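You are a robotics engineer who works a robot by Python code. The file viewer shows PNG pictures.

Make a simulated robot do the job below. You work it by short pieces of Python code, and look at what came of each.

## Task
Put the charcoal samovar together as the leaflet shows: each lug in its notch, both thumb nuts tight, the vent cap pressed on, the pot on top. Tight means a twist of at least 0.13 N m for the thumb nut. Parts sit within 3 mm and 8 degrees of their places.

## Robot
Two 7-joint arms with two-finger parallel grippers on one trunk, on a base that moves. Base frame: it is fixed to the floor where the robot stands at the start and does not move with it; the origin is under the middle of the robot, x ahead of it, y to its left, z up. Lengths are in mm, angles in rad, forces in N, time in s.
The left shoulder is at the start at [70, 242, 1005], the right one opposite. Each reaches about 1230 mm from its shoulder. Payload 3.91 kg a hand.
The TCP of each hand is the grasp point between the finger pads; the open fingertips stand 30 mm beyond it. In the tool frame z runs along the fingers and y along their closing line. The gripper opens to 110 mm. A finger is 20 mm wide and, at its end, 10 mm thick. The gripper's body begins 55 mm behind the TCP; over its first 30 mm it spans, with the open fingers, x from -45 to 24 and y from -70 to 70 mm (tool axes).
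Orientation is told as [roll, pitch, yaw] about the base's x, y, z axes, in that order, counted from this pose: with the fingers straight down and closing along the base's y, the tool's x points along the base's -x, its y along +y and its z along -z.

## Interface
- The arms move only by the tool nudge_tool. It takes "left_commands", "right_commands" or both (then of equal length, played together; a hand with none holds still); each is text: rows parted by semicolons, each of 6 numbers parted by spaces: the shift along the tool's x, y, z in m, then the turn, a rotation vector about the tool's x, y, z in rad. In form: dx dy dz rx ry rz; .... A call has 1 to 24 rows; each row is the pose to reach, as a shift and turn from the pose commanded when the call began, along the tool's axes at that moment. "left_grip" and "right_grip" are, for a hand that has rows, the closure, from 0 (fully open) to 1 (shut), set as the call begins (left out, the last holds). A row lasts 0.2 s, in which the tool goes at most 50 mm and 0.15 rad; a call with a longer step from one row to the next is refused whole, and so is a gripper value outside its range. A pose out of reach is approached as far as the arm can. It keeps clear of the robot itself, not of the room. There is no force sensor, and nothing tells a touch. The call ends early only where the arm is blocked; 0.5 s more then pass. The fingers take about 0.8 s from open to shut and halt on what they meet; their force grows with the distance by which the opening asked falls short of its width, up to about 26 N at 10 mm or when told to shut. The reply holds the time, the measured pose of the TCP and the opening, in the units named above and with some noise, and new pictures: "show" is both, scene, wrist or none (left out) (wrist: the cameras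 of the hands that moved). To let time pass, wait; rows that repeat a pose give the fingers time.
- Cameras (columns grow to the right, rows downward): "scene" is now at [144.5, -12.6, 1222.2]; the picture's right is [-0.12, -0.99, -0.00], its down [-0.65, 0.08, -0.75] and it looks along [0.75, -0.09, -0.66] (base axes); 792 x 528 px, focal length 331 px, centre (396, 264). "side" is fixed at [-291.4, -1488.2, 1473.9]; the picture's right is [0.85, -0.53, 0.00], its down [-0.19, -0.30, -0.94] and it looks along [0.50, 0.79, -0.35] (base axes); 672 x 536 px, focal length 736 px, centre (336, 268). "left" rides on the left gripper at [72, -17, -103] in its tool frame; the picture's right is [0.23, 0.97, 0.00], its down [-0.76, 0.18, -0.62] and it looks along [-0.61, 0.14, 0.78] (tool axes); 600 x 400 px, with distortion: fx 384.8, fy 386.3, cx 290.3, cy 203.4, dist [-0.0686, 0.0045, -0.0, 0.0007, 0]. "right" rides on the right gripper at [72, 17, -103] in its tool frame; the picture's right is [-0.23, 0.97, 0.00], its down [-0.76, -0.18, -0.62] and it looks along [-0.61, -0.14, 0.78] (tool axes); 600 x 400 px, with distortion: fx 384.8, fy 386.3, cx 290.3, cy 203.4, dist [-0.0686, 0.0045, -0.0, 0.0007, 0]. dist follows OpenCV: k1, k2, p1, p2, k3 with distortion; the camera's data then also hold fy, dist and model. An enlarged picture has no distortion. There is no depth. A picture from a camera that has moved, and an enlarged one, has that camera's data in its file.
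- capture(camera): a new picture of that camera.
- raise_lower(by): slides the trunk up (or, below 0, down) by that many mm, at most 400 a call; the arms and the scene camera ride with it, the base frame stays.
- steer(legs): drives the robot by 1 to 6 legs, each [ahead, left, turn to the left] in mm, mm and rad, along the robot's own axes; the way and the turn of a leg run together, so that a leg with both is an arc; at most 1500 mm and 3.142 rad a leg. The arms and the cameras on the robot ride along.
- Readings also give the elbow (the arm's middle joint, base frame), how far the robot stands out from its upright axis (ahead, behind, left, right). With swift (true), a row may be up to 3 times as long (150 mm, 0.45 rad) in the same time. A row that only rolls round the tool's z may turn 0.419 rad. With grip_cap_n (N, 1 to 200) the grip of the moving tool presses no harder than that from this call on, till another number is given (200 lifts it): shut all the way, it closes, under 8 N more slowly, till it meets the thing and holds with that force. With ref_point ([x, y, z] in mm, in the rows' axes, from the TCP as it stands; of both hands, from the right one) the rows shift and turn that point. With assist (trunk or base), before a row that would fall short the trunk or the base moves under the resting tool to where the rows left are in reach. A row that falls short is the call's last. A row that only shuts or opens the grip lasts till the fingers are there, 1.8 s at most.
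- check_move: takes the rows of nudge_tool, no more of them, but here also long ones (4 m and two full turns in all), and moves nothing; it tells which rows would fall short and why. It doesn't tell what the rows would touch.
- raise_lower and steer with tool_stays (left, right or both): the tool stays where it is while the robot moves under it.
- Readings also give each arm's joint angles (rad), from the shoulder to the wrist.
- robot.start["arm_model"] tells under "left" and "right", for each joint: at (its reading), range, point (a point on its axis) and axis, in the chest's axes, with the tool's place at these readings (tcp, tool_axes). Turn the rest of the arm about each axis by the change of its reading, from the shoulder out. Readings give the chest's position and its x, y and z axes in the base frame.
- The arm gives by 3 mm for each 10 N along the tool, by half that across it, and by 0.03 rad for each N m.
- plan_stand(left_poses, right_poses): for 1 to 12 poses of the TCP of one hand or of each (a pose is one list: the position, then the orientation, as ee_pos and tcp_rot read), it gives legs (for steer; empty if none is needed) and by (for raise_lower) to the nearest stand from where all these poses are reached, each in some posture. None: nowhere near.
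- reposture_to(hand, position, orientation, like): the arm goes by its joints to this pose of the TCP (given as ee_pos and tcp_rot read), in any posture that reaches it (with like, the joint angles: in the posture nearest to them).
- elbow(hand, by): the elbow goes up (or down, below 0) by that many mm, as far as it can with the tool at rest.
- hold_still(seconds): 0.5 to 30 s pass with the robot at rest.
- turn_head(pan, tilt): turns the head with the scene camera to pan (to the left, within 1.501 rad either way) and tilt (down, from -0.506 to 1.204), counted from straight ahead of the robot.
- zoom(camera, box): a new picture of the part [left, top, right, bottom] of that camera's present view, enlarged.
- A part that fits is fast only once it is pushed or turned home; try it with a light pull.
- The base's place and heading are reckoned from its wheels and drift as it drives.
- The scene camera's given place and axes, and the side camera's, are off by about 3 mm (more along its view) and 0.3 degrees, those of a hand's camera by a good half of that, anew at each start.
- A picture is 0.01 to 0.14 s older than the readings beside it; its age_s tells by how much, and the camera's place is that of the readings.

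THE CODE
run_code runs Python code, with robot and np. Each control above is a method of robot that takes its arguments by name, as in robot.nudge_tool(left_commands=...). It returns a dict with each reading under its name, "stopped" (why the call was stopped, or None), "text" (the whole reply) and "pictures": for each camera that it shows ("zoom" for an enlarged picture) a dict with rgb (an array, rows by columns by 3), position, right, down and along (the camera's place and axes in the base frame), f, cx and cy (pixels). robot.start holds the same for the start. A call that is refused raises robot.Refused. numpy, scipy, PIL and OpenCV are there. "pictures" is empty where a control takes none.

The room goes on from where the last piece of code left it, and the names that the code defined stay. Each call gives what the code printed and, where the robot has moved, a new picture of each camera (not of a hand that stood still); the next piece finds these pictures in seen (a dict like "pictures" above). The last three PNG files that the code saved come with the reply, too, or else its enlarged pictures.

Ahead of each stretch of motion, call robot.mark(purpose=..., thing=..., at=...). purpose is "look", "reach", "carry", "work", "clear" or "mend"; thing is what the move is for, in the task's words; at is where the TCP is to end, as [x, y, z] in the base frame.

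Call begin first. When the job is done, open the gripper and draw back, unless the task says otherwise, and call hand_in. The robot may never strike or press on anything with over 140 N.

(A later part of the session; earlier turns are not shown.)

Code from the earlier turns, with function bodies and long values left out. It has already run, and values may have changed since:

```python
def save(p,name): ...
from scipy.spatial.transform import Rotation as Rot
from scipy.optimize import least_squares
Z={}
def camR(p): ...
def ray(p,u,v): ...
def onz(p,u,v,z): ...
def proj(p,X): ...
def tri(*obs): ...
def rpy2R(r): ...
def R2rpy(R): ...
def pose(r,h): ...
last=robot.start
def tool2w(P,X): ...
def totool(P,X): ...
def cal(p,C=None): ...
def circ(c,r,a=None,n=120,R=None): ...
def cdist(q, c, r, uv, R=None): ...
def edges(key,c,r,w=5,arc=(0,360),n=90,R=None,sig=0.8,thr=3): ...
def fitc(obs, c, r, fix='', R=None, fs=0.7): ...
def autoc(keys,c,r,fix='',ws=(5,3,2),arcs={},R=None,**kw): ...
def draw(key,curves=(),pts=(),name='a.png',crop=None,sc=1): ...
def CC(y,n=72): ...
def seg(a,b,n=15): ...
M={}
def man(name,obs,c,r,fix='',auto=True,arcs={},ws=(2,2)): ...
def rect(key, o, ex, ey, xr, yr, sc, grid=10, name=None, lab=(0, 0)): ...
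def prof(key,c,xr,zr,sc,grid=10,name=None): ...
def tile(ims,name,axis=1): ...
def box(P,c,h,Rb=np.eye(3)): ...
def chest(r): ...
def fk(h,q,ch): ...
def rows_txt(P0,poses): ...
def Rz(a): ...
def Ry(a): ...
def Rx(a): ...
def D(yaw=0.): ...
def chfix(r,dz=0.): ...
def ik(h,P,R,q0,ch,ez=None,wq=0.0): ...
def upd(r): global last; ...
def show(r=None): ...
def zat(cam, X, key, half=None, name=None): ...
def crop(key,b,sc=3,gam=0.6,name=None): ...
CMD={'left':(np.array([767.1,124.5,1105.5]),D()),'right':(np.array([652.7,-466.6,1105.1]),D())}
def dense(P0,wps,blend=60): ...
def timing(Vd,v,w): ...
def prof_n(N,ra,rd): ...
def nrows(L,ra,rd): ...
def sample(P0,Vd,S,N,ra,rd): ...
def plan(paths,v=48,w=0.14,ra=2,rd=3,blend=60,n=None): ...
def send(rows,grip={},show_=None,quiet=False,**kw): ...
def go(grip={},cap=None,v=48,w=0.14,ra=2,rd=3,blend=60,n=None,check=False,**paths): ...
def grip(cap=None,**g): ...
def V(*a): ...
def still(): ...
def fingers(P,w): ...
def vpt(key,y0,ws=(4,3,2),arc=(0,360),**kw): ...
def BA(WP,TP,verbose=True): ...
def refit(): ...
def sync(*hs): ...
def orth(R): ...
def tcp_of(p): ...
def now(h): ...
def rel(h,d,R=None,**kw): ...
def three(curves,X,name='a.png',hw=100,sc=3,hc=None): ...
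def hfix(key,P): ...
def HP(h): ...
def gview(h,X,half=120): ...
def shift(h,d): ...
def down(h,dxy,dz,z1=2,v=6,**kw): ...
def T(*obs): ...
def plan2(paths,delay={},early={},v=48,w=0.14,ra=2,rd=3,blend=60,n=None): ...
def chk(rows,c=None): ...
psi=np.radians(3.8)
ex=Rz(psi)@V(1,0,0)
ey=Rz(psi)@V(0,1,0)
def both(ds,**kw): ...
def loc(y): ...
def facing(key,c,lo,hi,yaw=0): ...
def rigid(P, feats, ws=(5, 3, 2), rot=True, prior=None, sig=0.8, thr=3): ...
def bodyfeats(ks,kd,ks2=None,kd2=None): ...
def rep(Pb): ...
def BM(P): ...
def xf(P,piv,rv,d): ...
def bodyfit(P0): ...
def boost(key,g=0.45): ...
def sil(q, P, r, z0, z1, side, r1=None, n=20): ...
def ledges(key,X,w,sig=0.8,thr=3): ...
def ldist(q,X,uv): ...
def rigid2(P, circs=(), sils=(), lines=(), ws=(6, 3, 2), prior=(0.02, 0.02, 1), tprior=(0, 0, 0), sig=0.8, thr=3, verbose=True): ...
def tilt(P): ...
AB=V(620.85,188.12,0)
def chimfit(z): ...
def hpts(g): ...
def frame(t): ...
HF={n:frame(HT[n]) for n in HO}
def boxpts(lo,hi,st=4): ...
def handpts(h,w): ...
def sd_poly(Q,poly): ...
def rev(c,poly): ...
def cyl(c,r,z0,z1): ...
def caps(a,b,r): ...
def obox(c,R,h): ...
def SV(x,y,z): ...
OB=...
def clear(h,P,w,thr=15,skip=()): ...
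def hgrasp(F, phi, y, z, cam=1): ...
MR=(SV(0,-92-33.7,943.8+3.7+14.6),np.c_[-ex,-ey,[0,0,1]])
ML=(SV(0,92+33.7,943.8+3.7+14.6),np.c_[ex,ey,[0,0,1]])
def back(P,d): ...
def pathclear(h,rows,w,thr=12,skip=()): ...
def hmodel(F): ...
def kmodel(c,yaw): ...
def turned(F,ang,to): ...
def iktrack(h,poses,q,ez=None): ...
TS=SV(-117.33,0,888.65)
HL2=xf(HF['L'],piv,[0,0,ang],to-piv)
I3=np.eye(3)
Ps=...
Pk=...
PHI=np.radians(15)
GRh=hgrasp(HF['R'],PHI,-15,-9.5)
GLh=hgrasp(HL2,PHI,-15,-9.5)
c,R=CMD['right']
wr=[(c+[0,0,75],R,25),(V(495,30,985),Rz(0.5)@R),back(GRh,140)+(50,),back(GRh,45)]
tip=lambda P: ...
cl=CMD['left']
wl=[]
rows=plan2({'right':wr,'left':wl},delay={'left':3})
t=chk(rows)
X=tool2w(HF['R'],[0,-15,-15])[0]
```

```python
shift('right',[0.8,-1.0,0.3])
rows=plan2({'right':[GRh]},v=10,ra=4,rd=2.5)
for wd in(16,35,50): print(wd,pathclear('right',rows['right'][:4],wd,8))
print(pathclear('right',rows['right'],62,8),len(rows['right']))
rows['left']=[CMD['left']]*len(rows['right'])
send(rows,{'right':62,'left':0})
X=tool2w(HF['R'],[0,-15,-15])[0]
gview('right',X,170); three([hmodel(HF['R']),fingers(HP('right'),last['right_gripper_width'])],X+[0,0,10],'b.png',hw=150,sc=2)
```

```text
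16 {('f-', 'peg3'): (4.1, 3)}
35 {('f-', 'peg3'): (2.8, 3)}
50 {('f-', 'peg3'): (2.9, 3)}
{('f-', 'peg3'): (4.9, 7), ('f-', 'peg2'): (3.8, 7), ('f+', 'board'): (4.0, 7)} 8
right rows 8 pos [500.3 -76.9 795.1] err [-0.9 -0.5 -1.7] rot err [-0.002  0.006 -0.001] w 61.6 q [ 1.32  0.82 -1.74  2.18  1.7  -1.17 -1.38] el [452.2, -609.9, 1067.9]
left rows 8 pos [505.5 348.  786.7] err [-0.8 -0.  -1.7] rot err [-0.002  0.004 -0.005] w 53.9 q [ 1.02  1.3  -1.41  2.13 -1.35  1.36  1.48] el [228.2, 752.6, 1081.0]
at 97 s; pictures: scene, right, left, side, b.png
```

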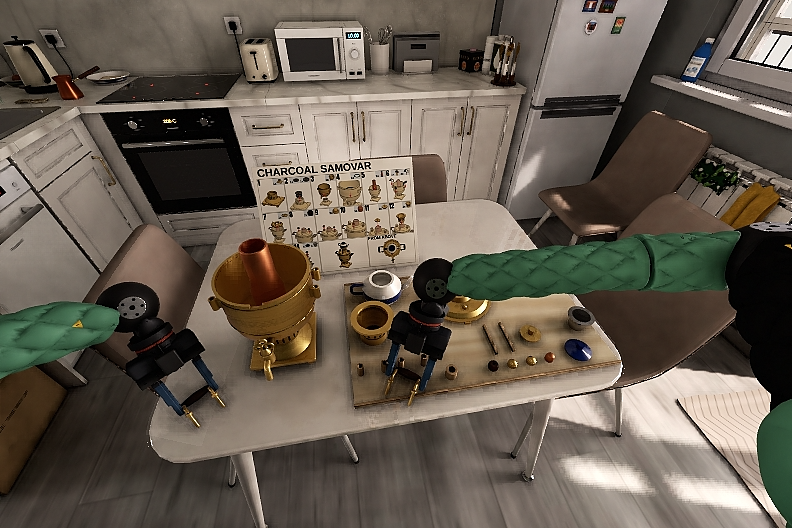

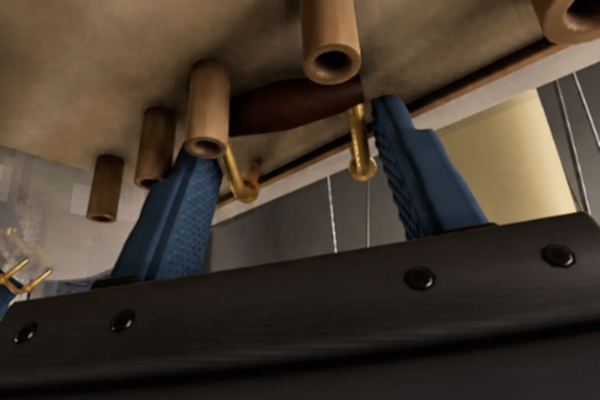

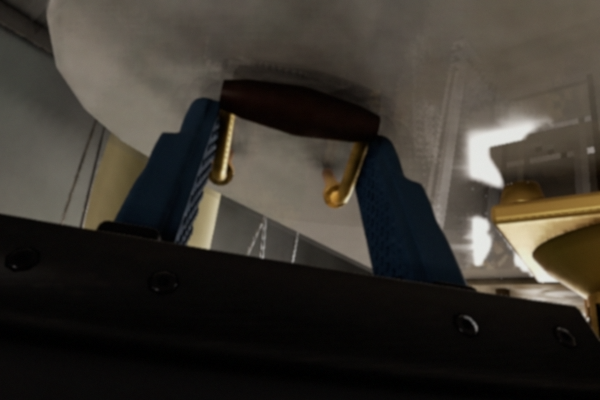

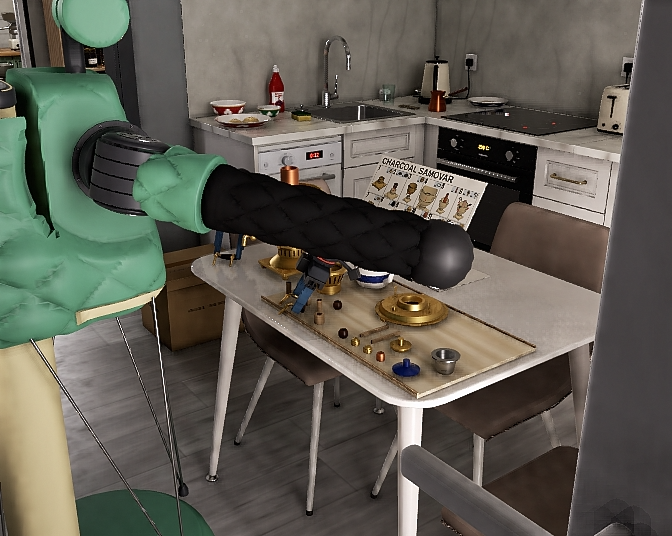

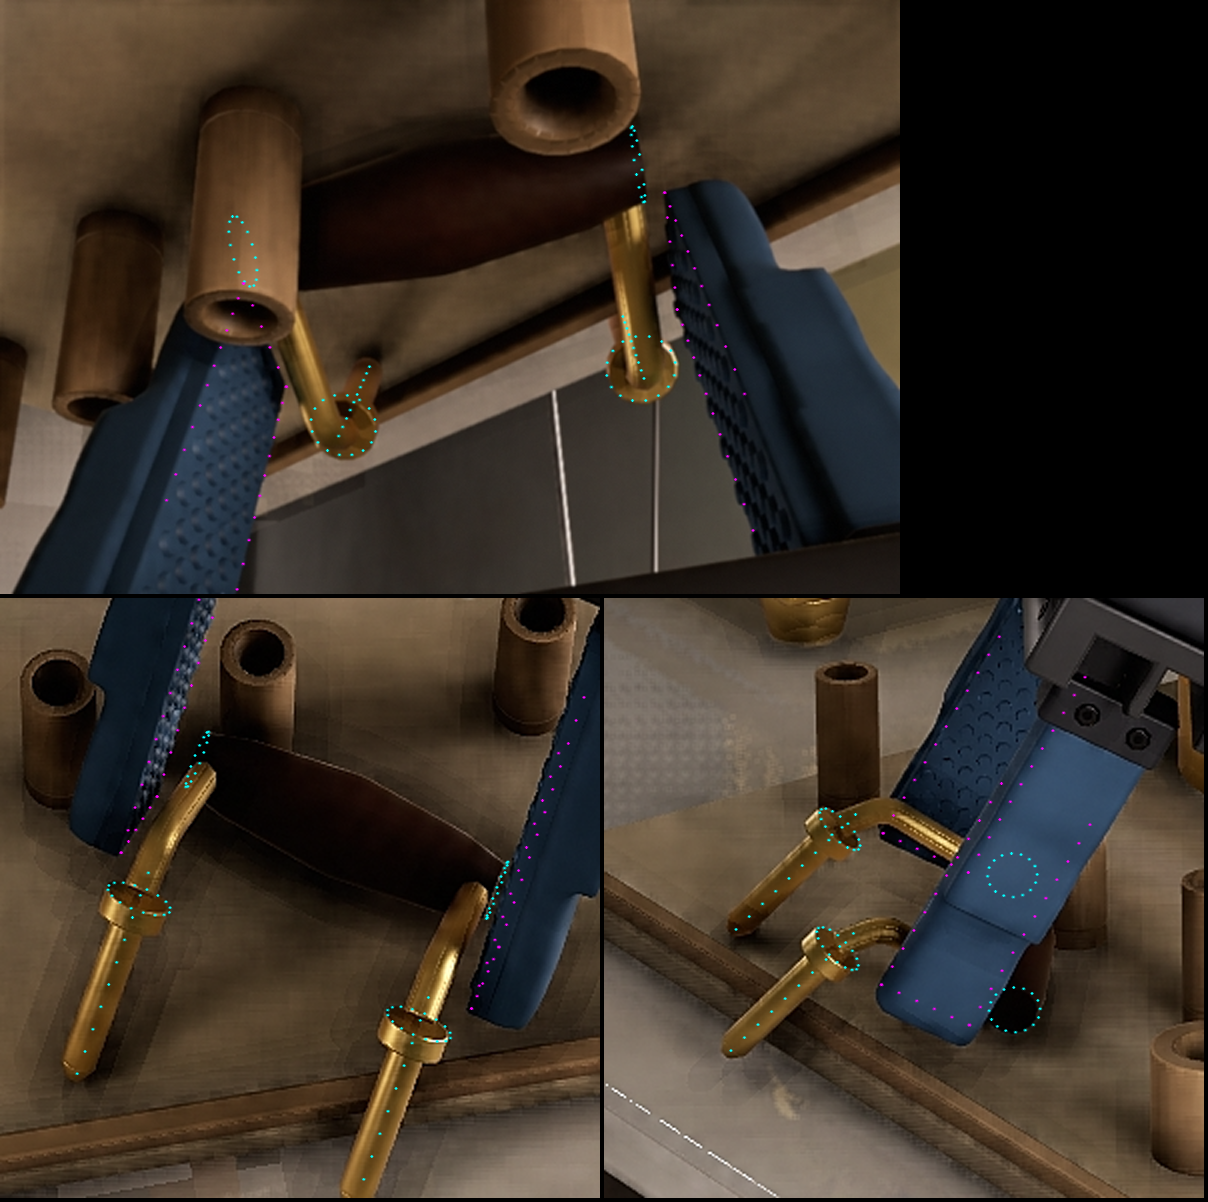

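```python
grip(right=0)
X=tool2w(HF['R'],[0,-15,-15])[0]; gview('right',X,170); Z['hR0']=Z['h']
def inv(P): return (-P[1].T@P[0],P[1].T)
def mul(A,B): return (A[0]+A[1]@B[0],A[1]@B[1])
INH={'right':mul(inv(CMD['right']),HF['R'])}
def up(P,d): return (P[0]+np.array(d,float),P[1])
GM=mul(up(MR,[0,0,33]),inv(INH['right'])); c,R=CMD['right']
def sl(Ra,Rb,s): return Rot.from_rotvec(s*Rot.from_matrix(Rb@Ra.T).as_rotvec()).as_matrix()@Ra
wr=[(c+[-5,3,70],R,35),(V(570,-30,1010),sl(R,GM[1],0.7)),(GM[0]-14*ey+[0,0,38],GM[1],25),GM]
rows=plan2({'right':wr},rd=4,ra=3)
def heldclear(rows,inh,pts,thr=12,skip=()):
    best={}
    for i,P in enumerate(rows):
        Xw=tool2w(mul(P,inh),pts)
        for on,f in OB.items():
            d=f(Xw).min()
            if on not in skip and d<thr and (on not in best or d<best[on][0]): best[on]=(round(float(d),1),i)
    return best
hp=np.vstack([seg([s*25,-33.7,-45.6],[s*25,-33.7,-10]) for s in(1,-1)]+[seg([-28,0,0],[28,0,0])])
print(len(rows['right']),pathclear('right',rows['right'],55),heldclear(rows['right'],INH['right'],hp,15)); t=chk(rows); print(t)
robot.mark(purpose='carry',thing='right handle',at=list(GM[0]-[0,0,33]))
if t=='every row is in reach': send(rows)
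X=SV(0,-92,952); gview('right',X,170)
Fh=mul(CMD['right'],INH['right'])
three([hmodel(Fh),np.vstack([circ(SV(s*25,-92,943.8),6.5,n=20) for s in(1,-1)])],X,'b.png',hw=120,sc=2.5)
```

```text
right rows 1 pos [500.1 -76.7 795. ] err [-1.1 -0.3 -1.8] rot err [-0.004 -0.001 -0.002] w 54.3 q [ 1.32  0.82 -1.74  2.18  1.69 -1.17 -1.38] el [450.5, -611.1, 1068.9]
14 {('f-', 'peg2'): (7.4, 0), ('f-', 'peg3'): (10.1, 0)} {'board': (8.2, 0), 'peg3': (7.2, 0), 'body': (9.0, 13), 'sock1-1': (5.7, 13), 'sock-1-1': (5.7, 13)}
every row is in reach
right rows 14 pos [ 626.7   86.1 1012.3] err [-1.   0.7 -2.3] rot err [-0.004  0.004  0.003] w 54.3 q [ 1.82  0.29 -1.77  1.92  1.74 -1.64 -0.05] el [585.3, -356.8, 1290.0]
at 101 s; pictures: scene, right, side, b.png
```

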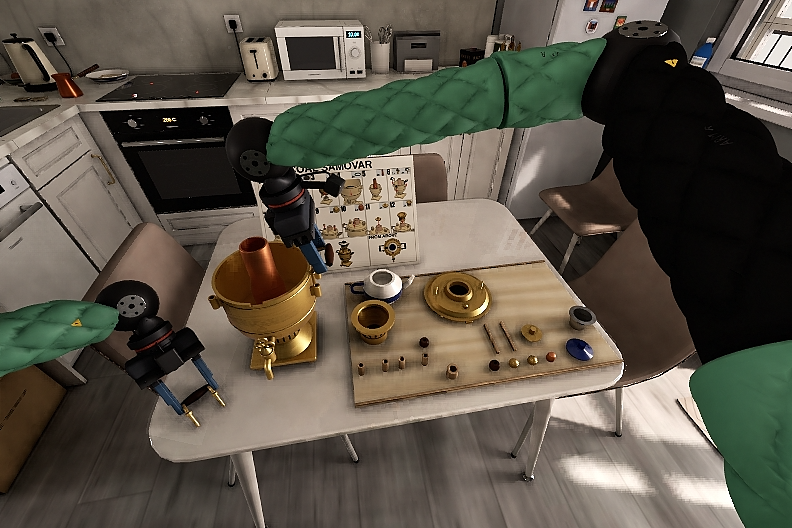

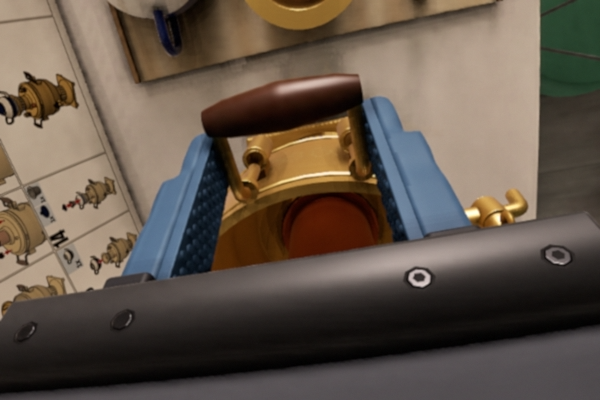

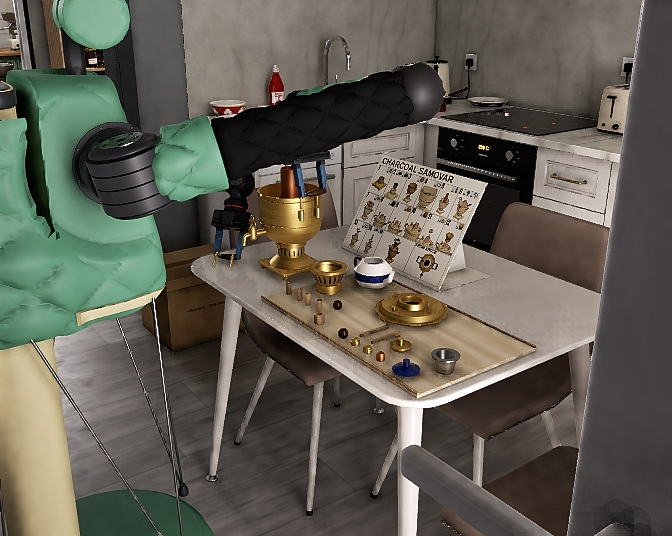

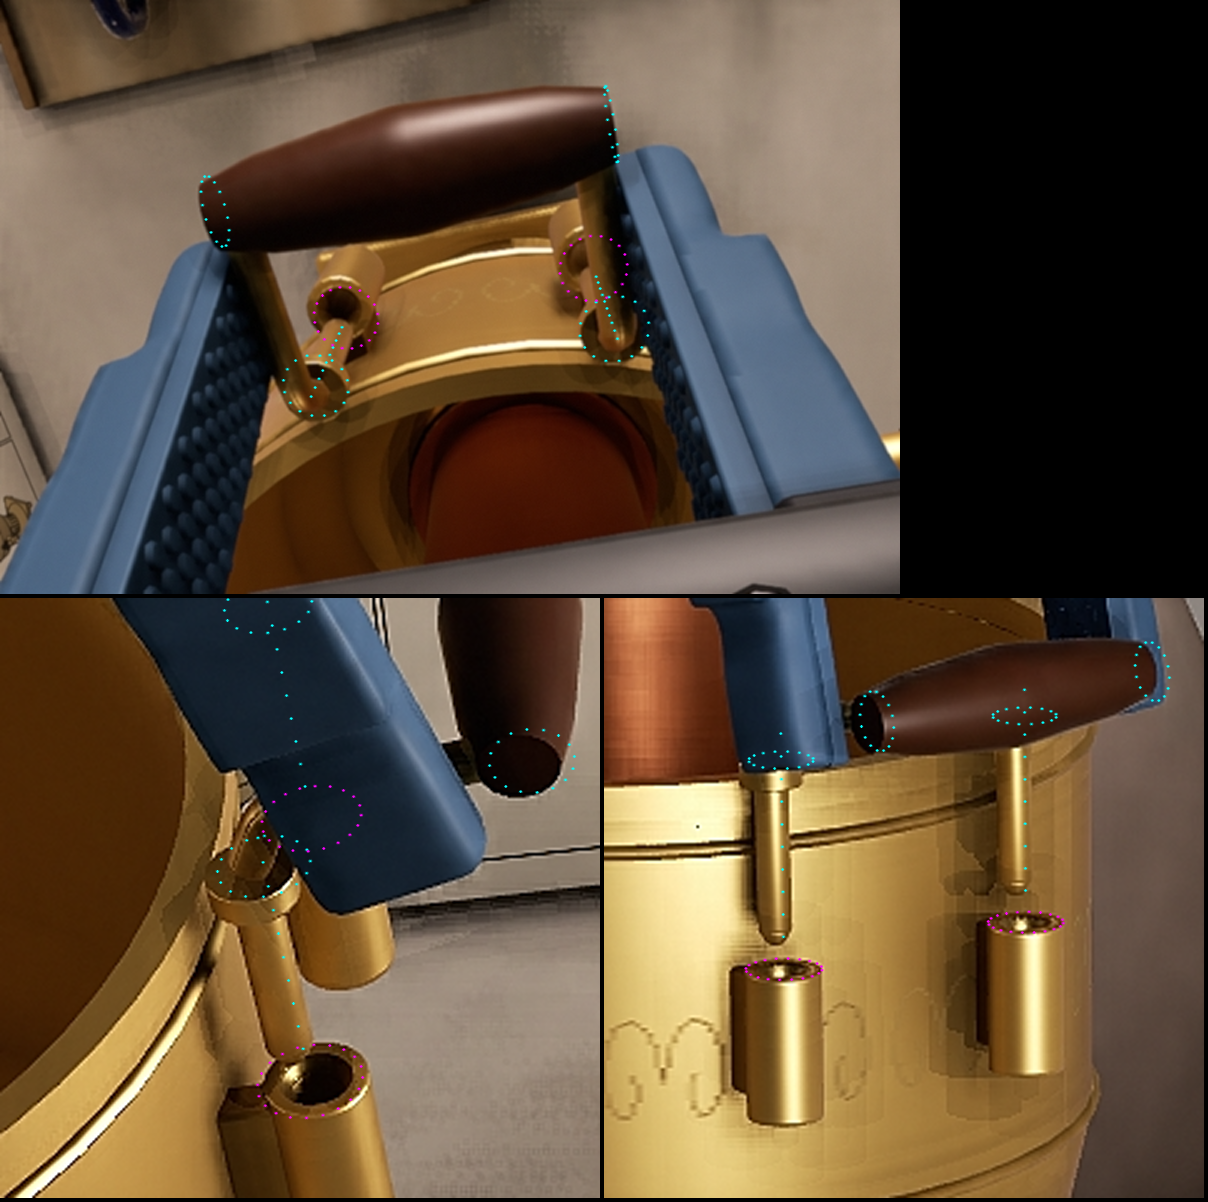

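```python
def pinfit(c,keys,r,z0,z1,sides,prior=(3,3,30),tprior=(0,0,5),ws=(6,3,2),circs=()):
    return rigid2((np.array(c,float),I3),circs,[(k,r,z0,z1,s) for k,s in sides],prior=prior,tprior=tprior,ws=ws)
skF=pinfit(SV(-25,-92.3,943.8),0,6.5,-22,-4,[('t_s',1),('t_s',-1),('t_d',1),('t_d',-1)],prior=(30,30,30),tprior=(0,0,0),ws=(3,2,2),circs=[('t_s',[0,0,0],6.5,(0,360),50),('t_d',[0,0,0],6.5,(0,360),40)]); print('front socket',skF[0],totool((AB,Rz(psi)),skF[0]))
skB=pinfit(skF[0]+50*ex,0,6.5,-22,-4,[('t_d',1),('t_d',-1)],prior=(30,30,30),tprior=(0.3,0.3,5),ws=(3,2,2)); print('back socket',skB[0],totool((AB,Rz(psi)),skB[0]))
pF=pinfit(skF[0]+[-1,1.5,5],0,2.9,3,20,[('t_s',1),('t_s',-1),('t_d',1),('t_d',-1)],prior=(0.05,0.05,30),ws=(4,3,2)); print('front pin',pF[0],tilt(pF))
pB=pinfit(pF[0]+50*ex,0,2.9,3,20,[('t_d',1),('t_d',-1)],prior=(0.1,0.1,30),tprior=(0.2,0.2,5),ws=(3,2,2)); print('back pin',pB[0],tilt(pB))
def sils(k,P,r,z0,z1): return np.vstack([sil(cal(Z[k]),P,r,z0,z1,s,n=8) for s in(1,-1)])
tile([draw(k,[sils(k,skF,6.5,-22,-4),sils(k,skB,6.5,-22,-4),sils(k,pF,2.9,0,20),sils(k,pB,2.9,0,20),circ(skF[0],6.5,n=20)],name=None,crop=b,sc=5) for k,b in(('t_s',[340,230,450,385]),('t_d',[250,190,420,345]))],'a.png')
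gview('right',X,100); draw('h',[hmodel(Fh)],name='b.png',sc=1.7);
```

```text
res [(-0.07, 0.54, 44), (0.23, 0.61, 38), (-0.21, 0.21, 19), (-0.46, 0.46, 5), (0.23, 0.23, 20), (-0.02, 0.27, 20)]
front socket [601.771  93.7   943.886] [[-25.295 -92.948 943.886]]
res [(0.03, 0.03, 20), (0.03, 0.03, 20)]
back socket [651.96   97.157 943.886] [[ 25.013 -92.825 943.886]]
res [(-0.24, 0.24, 19), (0.25, 0.25, 20), (0.06, 0.18, 16), (0.06, 0.18, 18)]
front pin [601.57   95.965 948.886] [-0.006 -0.019  0.   ]
res [(1.24, 1.24, 10), (-0.41, 0.45, 15)]
back pin [651.847  99.28  948.886] [-0.021 -0.036  0.   ]
at 101 s; pictures: a.png, b.png
```

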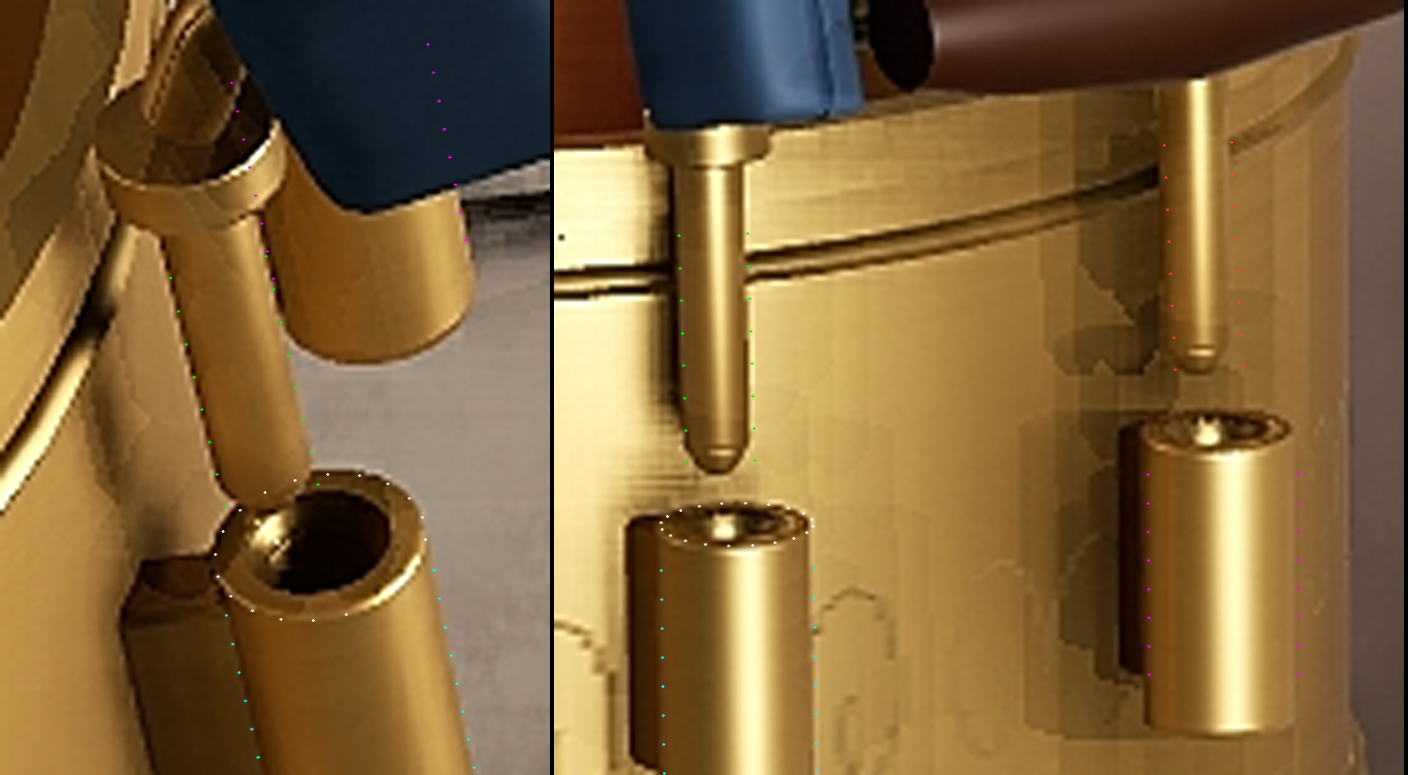

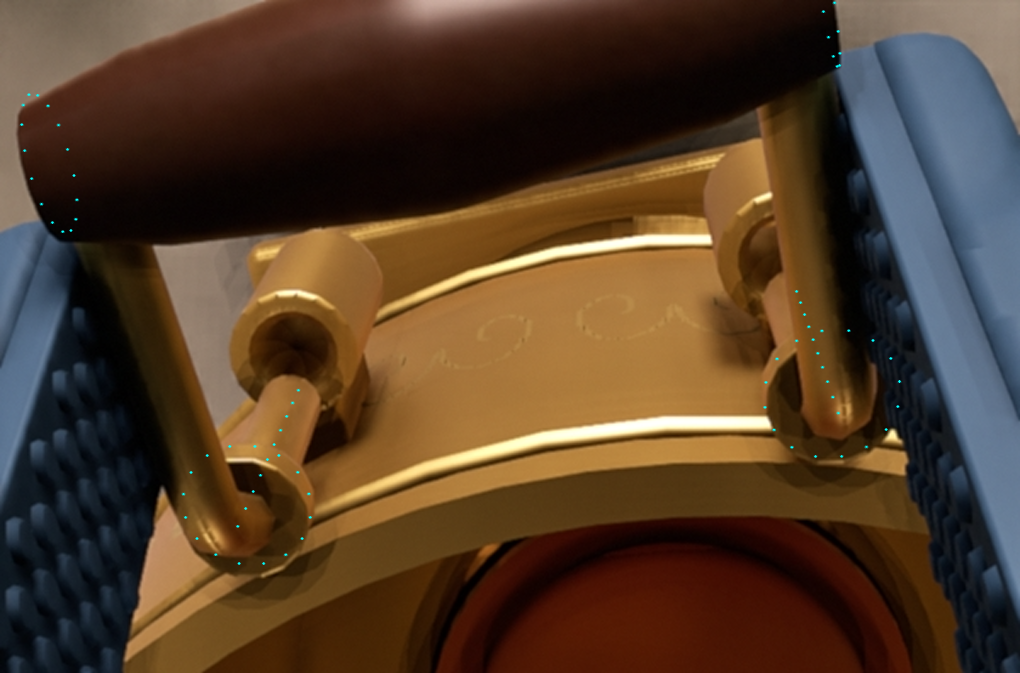

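```python
down('right',[0.8,-2.15],32,z1=1.5,v=5)
X=SV(0,-92,945); gview('right',X,130)
tile([crop('t_s',[330,170,490,350],4,0.8),crop('t_d',[250,170,440,350],4,0.8)],'a.png')
```

```text
right rows 9 pos [628.5  84.  979.7] err [ 0.   0.7 -2.9] rot err [-0.004  0.004  0.003] w 54.3 q [ 1.78  0.29 -1.79  1.92  1.69 -1.61 -0.04] el [588.7, -360.6, 1272.6]
at 103 s; pictures: scene, right, side, a.png
```

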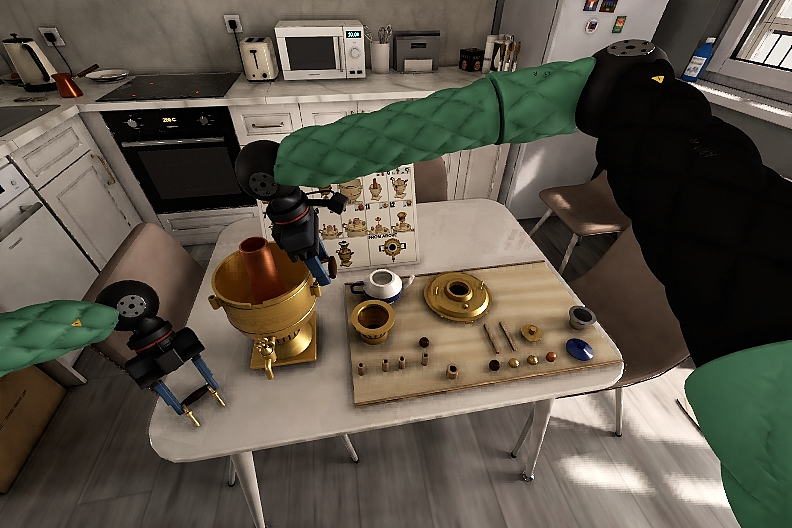

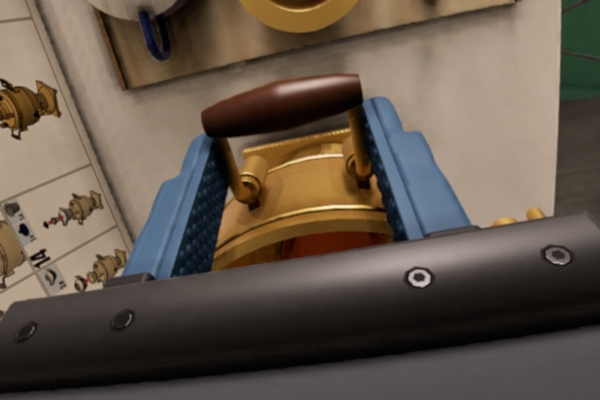

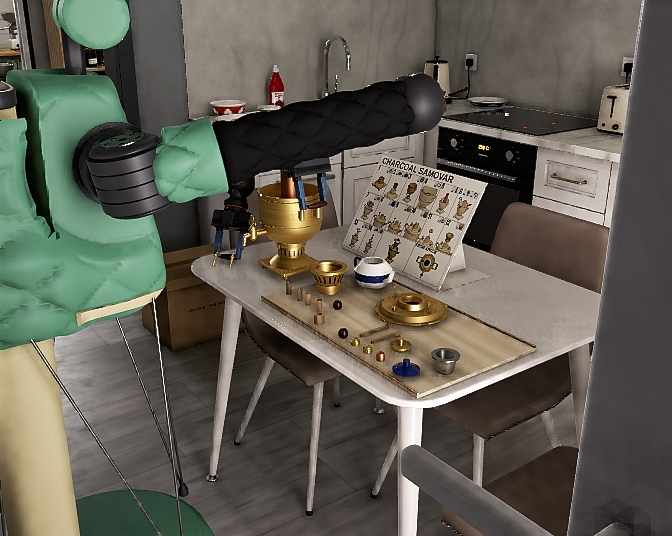

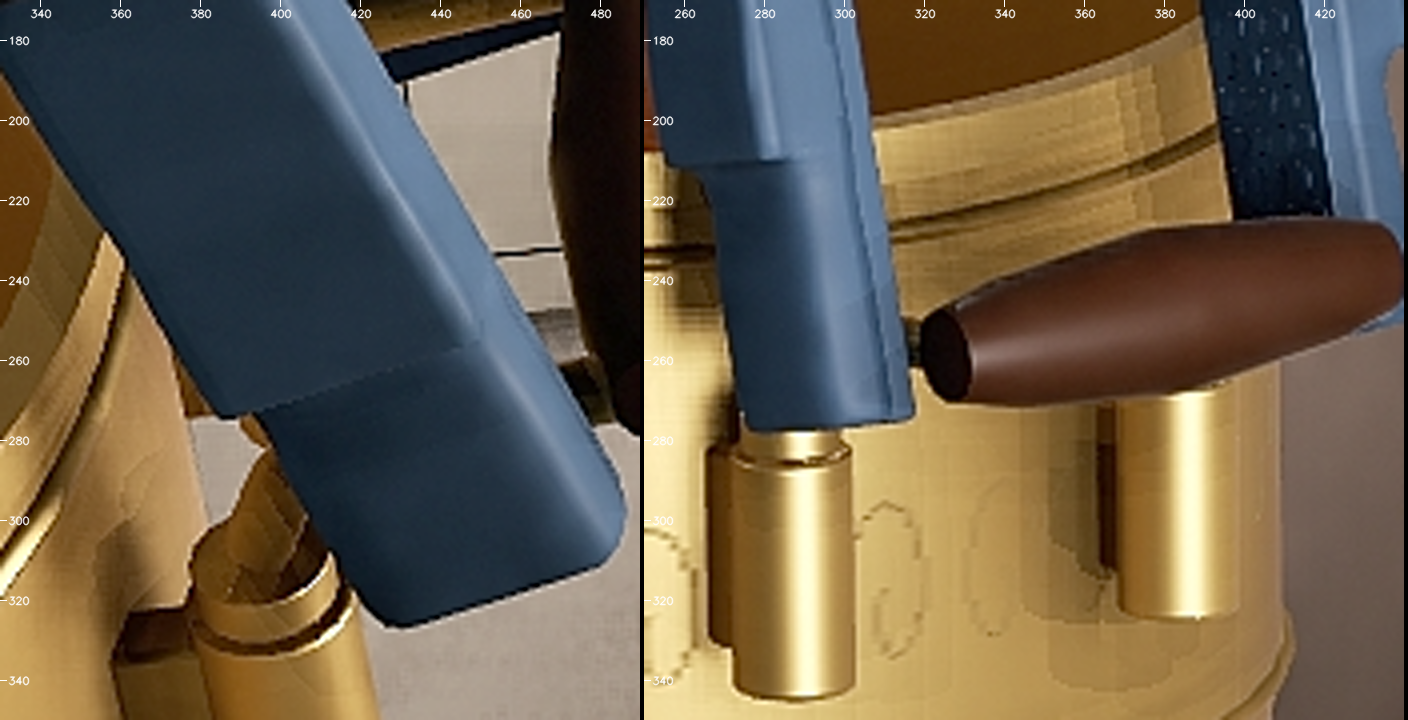

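```python
robot.mark(purpose='clear',thing='right handle',at=[635,40,1040])
grip(right=80)
ML=(SV(0,92.9+33.7,943.9+3.7+14.6),ML[1])
INH['left']=mul(inv(CMD['left']),up(HL2,[-0.6,-0.3,0]))
GML=mul(up(ML,[0,0,33]),inv(INH['left'])); cl,Rl=CMD['left']
wl=[(cl+[0,5,90],sl(Rl,GML[1],0.1),50),(V(590,370,1020),sl(Rl,GML[1],0.75)),(GML[0]+14*ey+[0,0,36],GML[1],25),GML]
LD=V(712.5,-230.8,0); yl=psi+np.radians(50); c,R=CMD['right']
wr=[(c-55*R[:,2]-8*ey,R,30),(V(680,-120,1010),sl(R,D(yl),0.7)),(LD+[0,0,920],D(yl)),(LD+[0,0,838],D(yl))]
rows=plan2({'left':wl,'right':wr},delay={'left':1},rd=4,ra=2.5)
print(len(rows['right']),pathclear('right',rows['right'],80),pathclear('left',rows['left'],55),heldclear(rows['left'],INH['left'],hp,15)); t=chk(rows); print(t)
robot.mark(purpose='carry',thing='left handle',at=list(GML[0]-[0,0,33]))
if t=='every row is in reach': send(rows)
X=SV(0,93,952); gview('left',X,130)
Fh=mul(CMD['left'],INH['left'])
three([hmodel(Fh),np.vstack([circ(SV(s*25.15,92.9,943.9),6.5,n=20) for s in(1,-1)])],X+[-10,0,0],'b.png',hw=120,sc=2.5)
```

```text
right rows 1 pos [628.4  84.4 979.7] err [-0.1  1.1 -2.9] rot err [-0.004  0.006  0.002] w 80.4 q [ 1.78  0.28 -1.79  1.92  1.7  -1.61 -0.04] el [588.7, -360.6, 1272.6]
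14 {} {('f+', 'table'): (6.6, 0), ('f-', 'table'): (7.2, 0)} {'table': (0.2, 0), 'body': (9.8, 13), 'sock11': (5.8, 13), 'sock-11': (5.8, 13)}
every row is in reach
left rows 14 pos [ 612.7  292.2 1013.1] err [-1.4  0.  -2. ] rot err [-0.001  0.004 -0.003] w 53.9 q [ 1.56  1.03 -1.5   2.21 -1.64  1.87  2.8 ] el [378.5, 686.6, 1173.7]
right rows 14 pos [ 712.  -229.3  835.2] err [-0.5  1.5 -2.8] rot err [ 0.003 -0.003  0.004] w 80.4 q [ 1.6   0.87 -1.9   1.94  1.47 -1.28  0.14] el [445.3, -632.0, 1179.4]
at 108 s; pictures: scene, right, left, side, b.png
```

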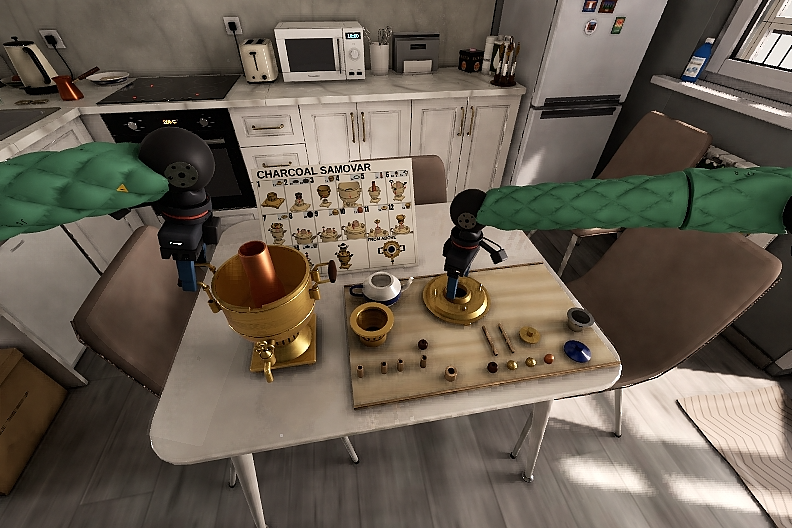

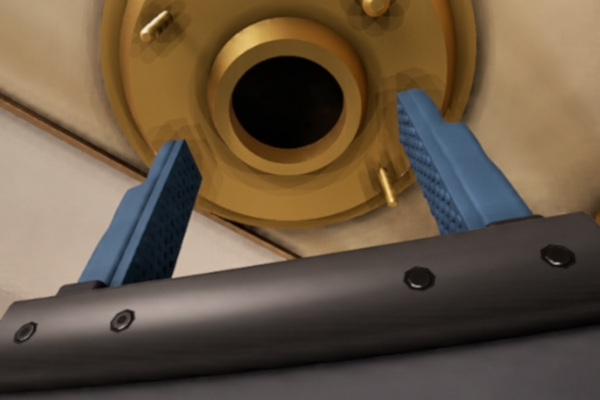

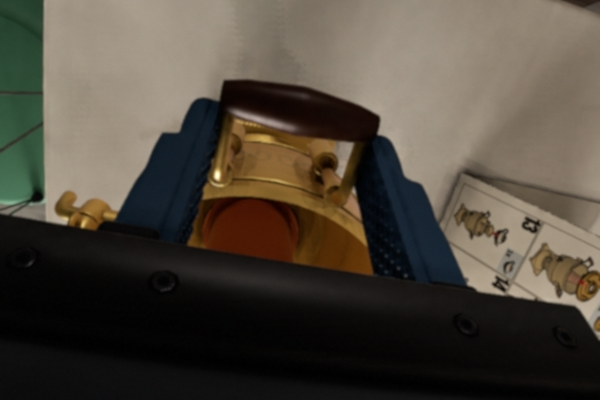

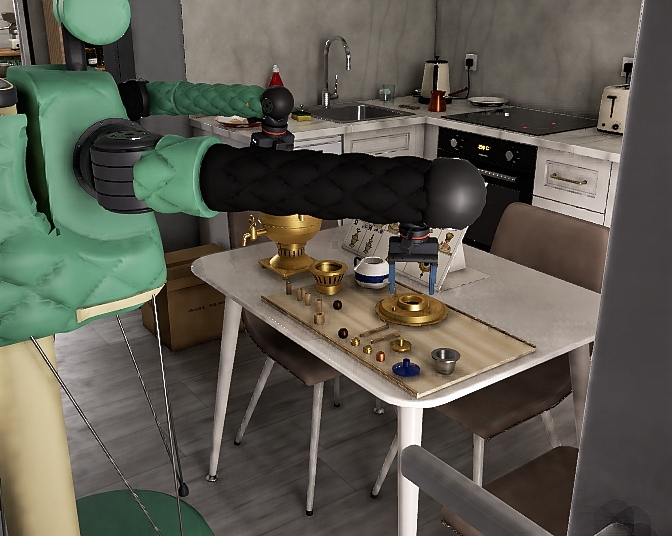

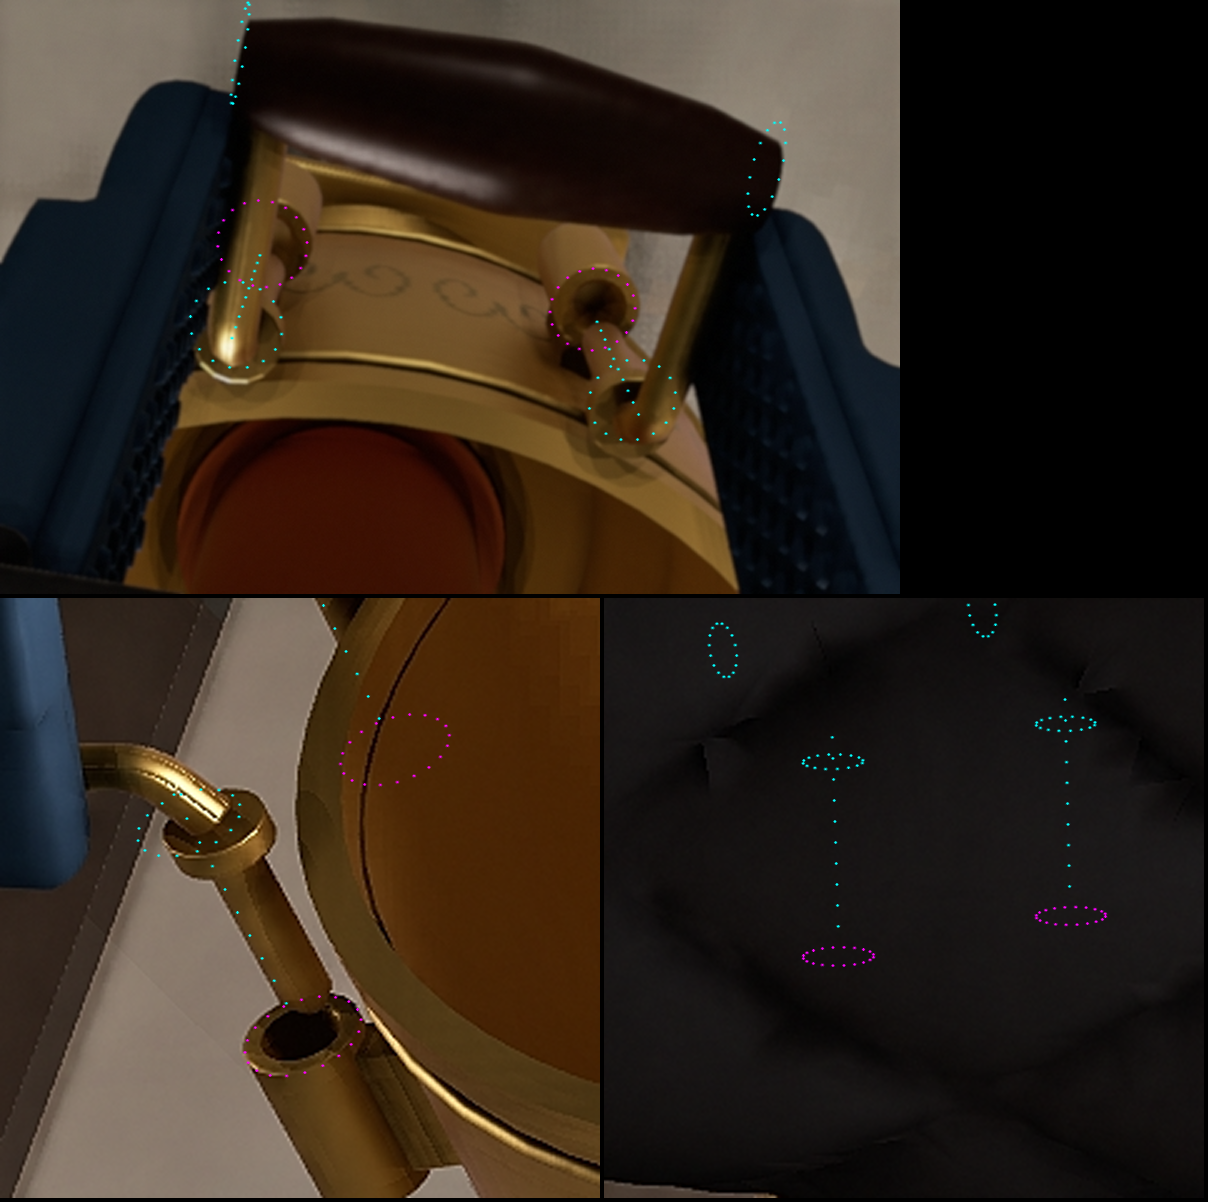

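```python
zat('left',SV(22,92,960),'hb',55);hfix('hb',HP('left'));boost('hb',0.7)
zat('left',SV(-22,92,960),'hf',55);hfix('hf',HP('left'));boost('hf',0.7)
zat('left',SV(0,70,974),'hrim',150);hfix('hrim',HP('left'))
sk=pinfit(SV(-25.15,92.9,943.9),0,6.5,-22,-4,[('t_s',1)],prior=(30,30,30),tprior=(0,0,5),ws=(3,2,2),circs=[('t_s',[0,0,0],6.5,(0,360),50)]); print('front socket',sk[0],totool((AB,Rz(psi)),sk[0]))
for r in(86.29,81.25): print('rim in hand',autoc(['hrim'],AB+[0,0,974.8],r,'zr',ws=(10,5,3),n=300,arcs={'hrim':(65,125)}))
tile([crop('hb',[100,0,500,396],2,1),crop('hf',[100,0,500,396],2,1)],'a.png')
crop('t_s',[330,210,440,380],6,0.7,'b.png');
```

```text
res [(0.21, 0.52, 44), (-0.22, 0.22, 16)]
front socket [590.098 279.16  943.901] [[-24.651  92.878 943.901]]
rim in hand (array([623.664, 189.151, 974.8  ,  86.29 ]), 1.07, 163)
rim in hand (array([621.641, 188.392, 974.8  ,  81.25 ]), 0.01, 269)
at 108 s; pictures: a.png, b.png
```

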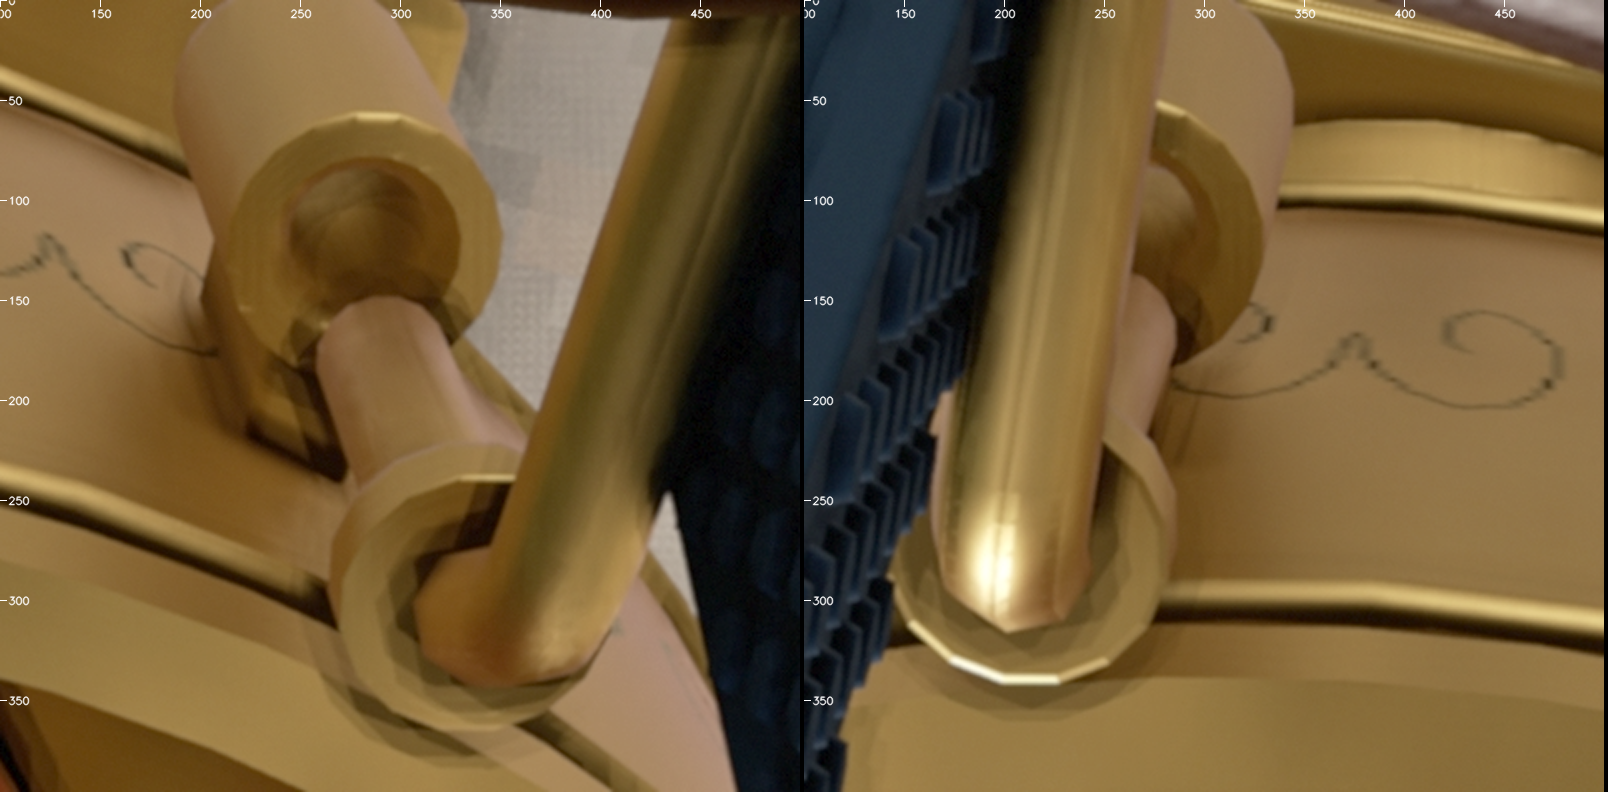

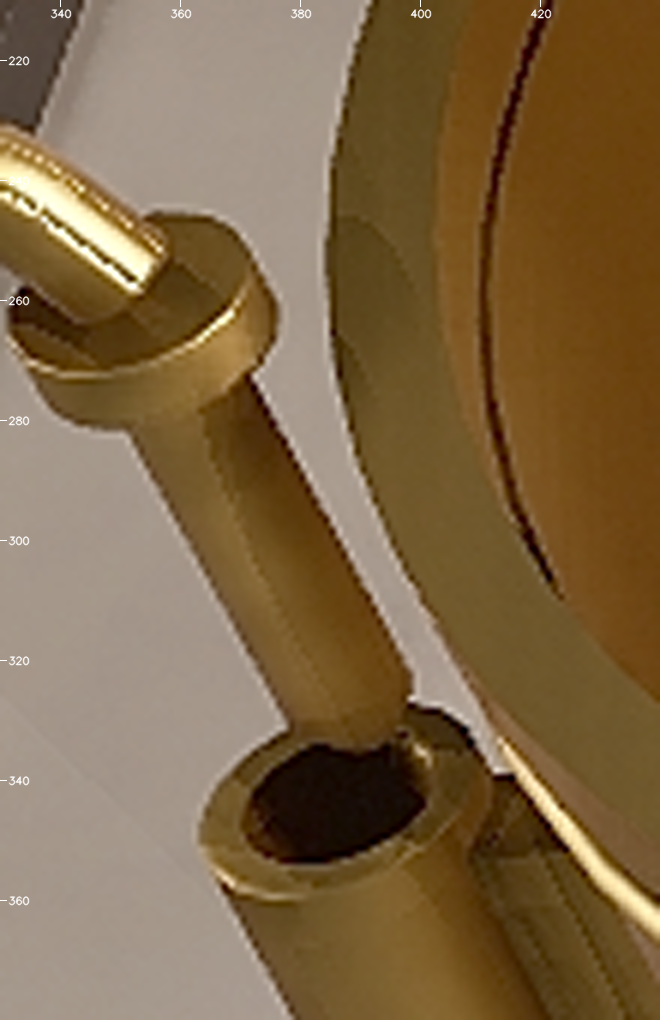

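```python
SKF=sk[0]; SKB=SKF+50.15*ex
lp={'cF':[-25,-33.7,-14.6],'cB':[25,-33.7,-14.6],'pF':[-25,-33.7,-43.6],'pB':[25,-33.7,-43.6]}
ob=[('hb','pB',290.5,178.5,3),('hb','cB',335,301.5,2),('hf','pF',254.5,167.5,3),('hf','cF',212.7,276,2),('t_s','cF',351.3,259.2,0.6),('t_s','pF',388,327.8,0.8)]
def res(x):
    dh=x[:3]; F=xf(Fh,tool2w(Fh,[0,-33.7,-30])[0],x[6:]/100,x[3:6]); r=[]
    def q(k):
        c=cal(Z[k]); 
        if Z[k]['cam']=='left': c['position']=c['position']+dh
        return c
    for k,n,u,v,s in ob: r+=list((proj(q(k),tool2w(F,lp[n]))[0]-(u,v))/s)
    r+=list((proj(q('hb'),SKB)[0]-(281.5,123.5))/2)+list((proj(q('hf'),SKF)[0]-(261,118))/2)
    r+=list((x[3:6]-dh)/1.0)+list(x[6:]/3)+list(dh/2)
    return r
s=least_squares(res,np.zeros(9)); x=s.x; print(x,s.fun.round(1))
F=xf(Fh,tool2w(Fh,[0,-33.7,-30])[0],x[6:]/100,x[3:6])
print('tips - sockets',tool2w(F,[-25,-33.7,-45.6])[0]-SKF,tool2w(F,[25,-33.7,-45.6])[0]-SKB,'rot',Rot.from_matrix(F[1]@ML[1].T).as_rotvec())
```

```text
[-0.43  -0.471 -0.115  0.487 -2.655 -0.577  0.629 -1.494 -0.605] [-0.8  0.   0.3 -0.3 -0.8 -0.7 -0.3 -0.9  1.   0.3 -0.2 -2.3  1.2  1.  -0.1  0.6  0.9 -2.2 -0.5  0.2 -0.5 -0.2 -0.2 -0.2 -0.1]
tips - sockets [ 0.364 -2.407  4.741] [ 0.228 -2.721  5.507] rot [ 0.006 -0.015 -0.006]
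at 108 s; pictures: none, as the robot has not moved
```

```python
piv=tool2w(F,[0,-33.7,-45.6])[0]
A=xf(CMD['left'],piv,[-0.003,0.007,0.005],[-0.3,2.55,-1.5])
go(left=[A+(1,),up(A,[0,0,-30.8])],v=5)
X=SV(0,93,946); gview('left',X,130); boost('h',0.7)
tile([np.asarray(Z['h']['rgb']),crop('t_s',[310,220,440,380],4,0.7)],'a.png')
gview('right',LD+[0,0,790],170)
print(autoc(['h'],M['lidcol'][:3],M['lidcol'][3],'zr',ws=(10,4,2),sig=1.2),M['lidcol'])
three([CC(M['lidcol']),circ(LD+[0,0,778],36),fingers(HP('right'),last['right_gripper_width'])],LD+[0,0,800],'b.png',hw=150,sc=2)
```

```text
left rows 9 pos [612.3 294.1 980.8] err [-1.9 -0.8 -2. ] rot err [ 0.002 -0.001  0.003] w 53.9 q [ 1.51  1.04 -1.52  2.2  -1.68  1.83  2.8 ] el [375.3, 688.4, 1162.9]
(array([ 712.465, -232.758,  790.296,   30.926]), 0.77, 87) [ 712.5   -230.809  790.296   30.926]
at 110 s; pictures: scene, left, side, a.png, b.png
```

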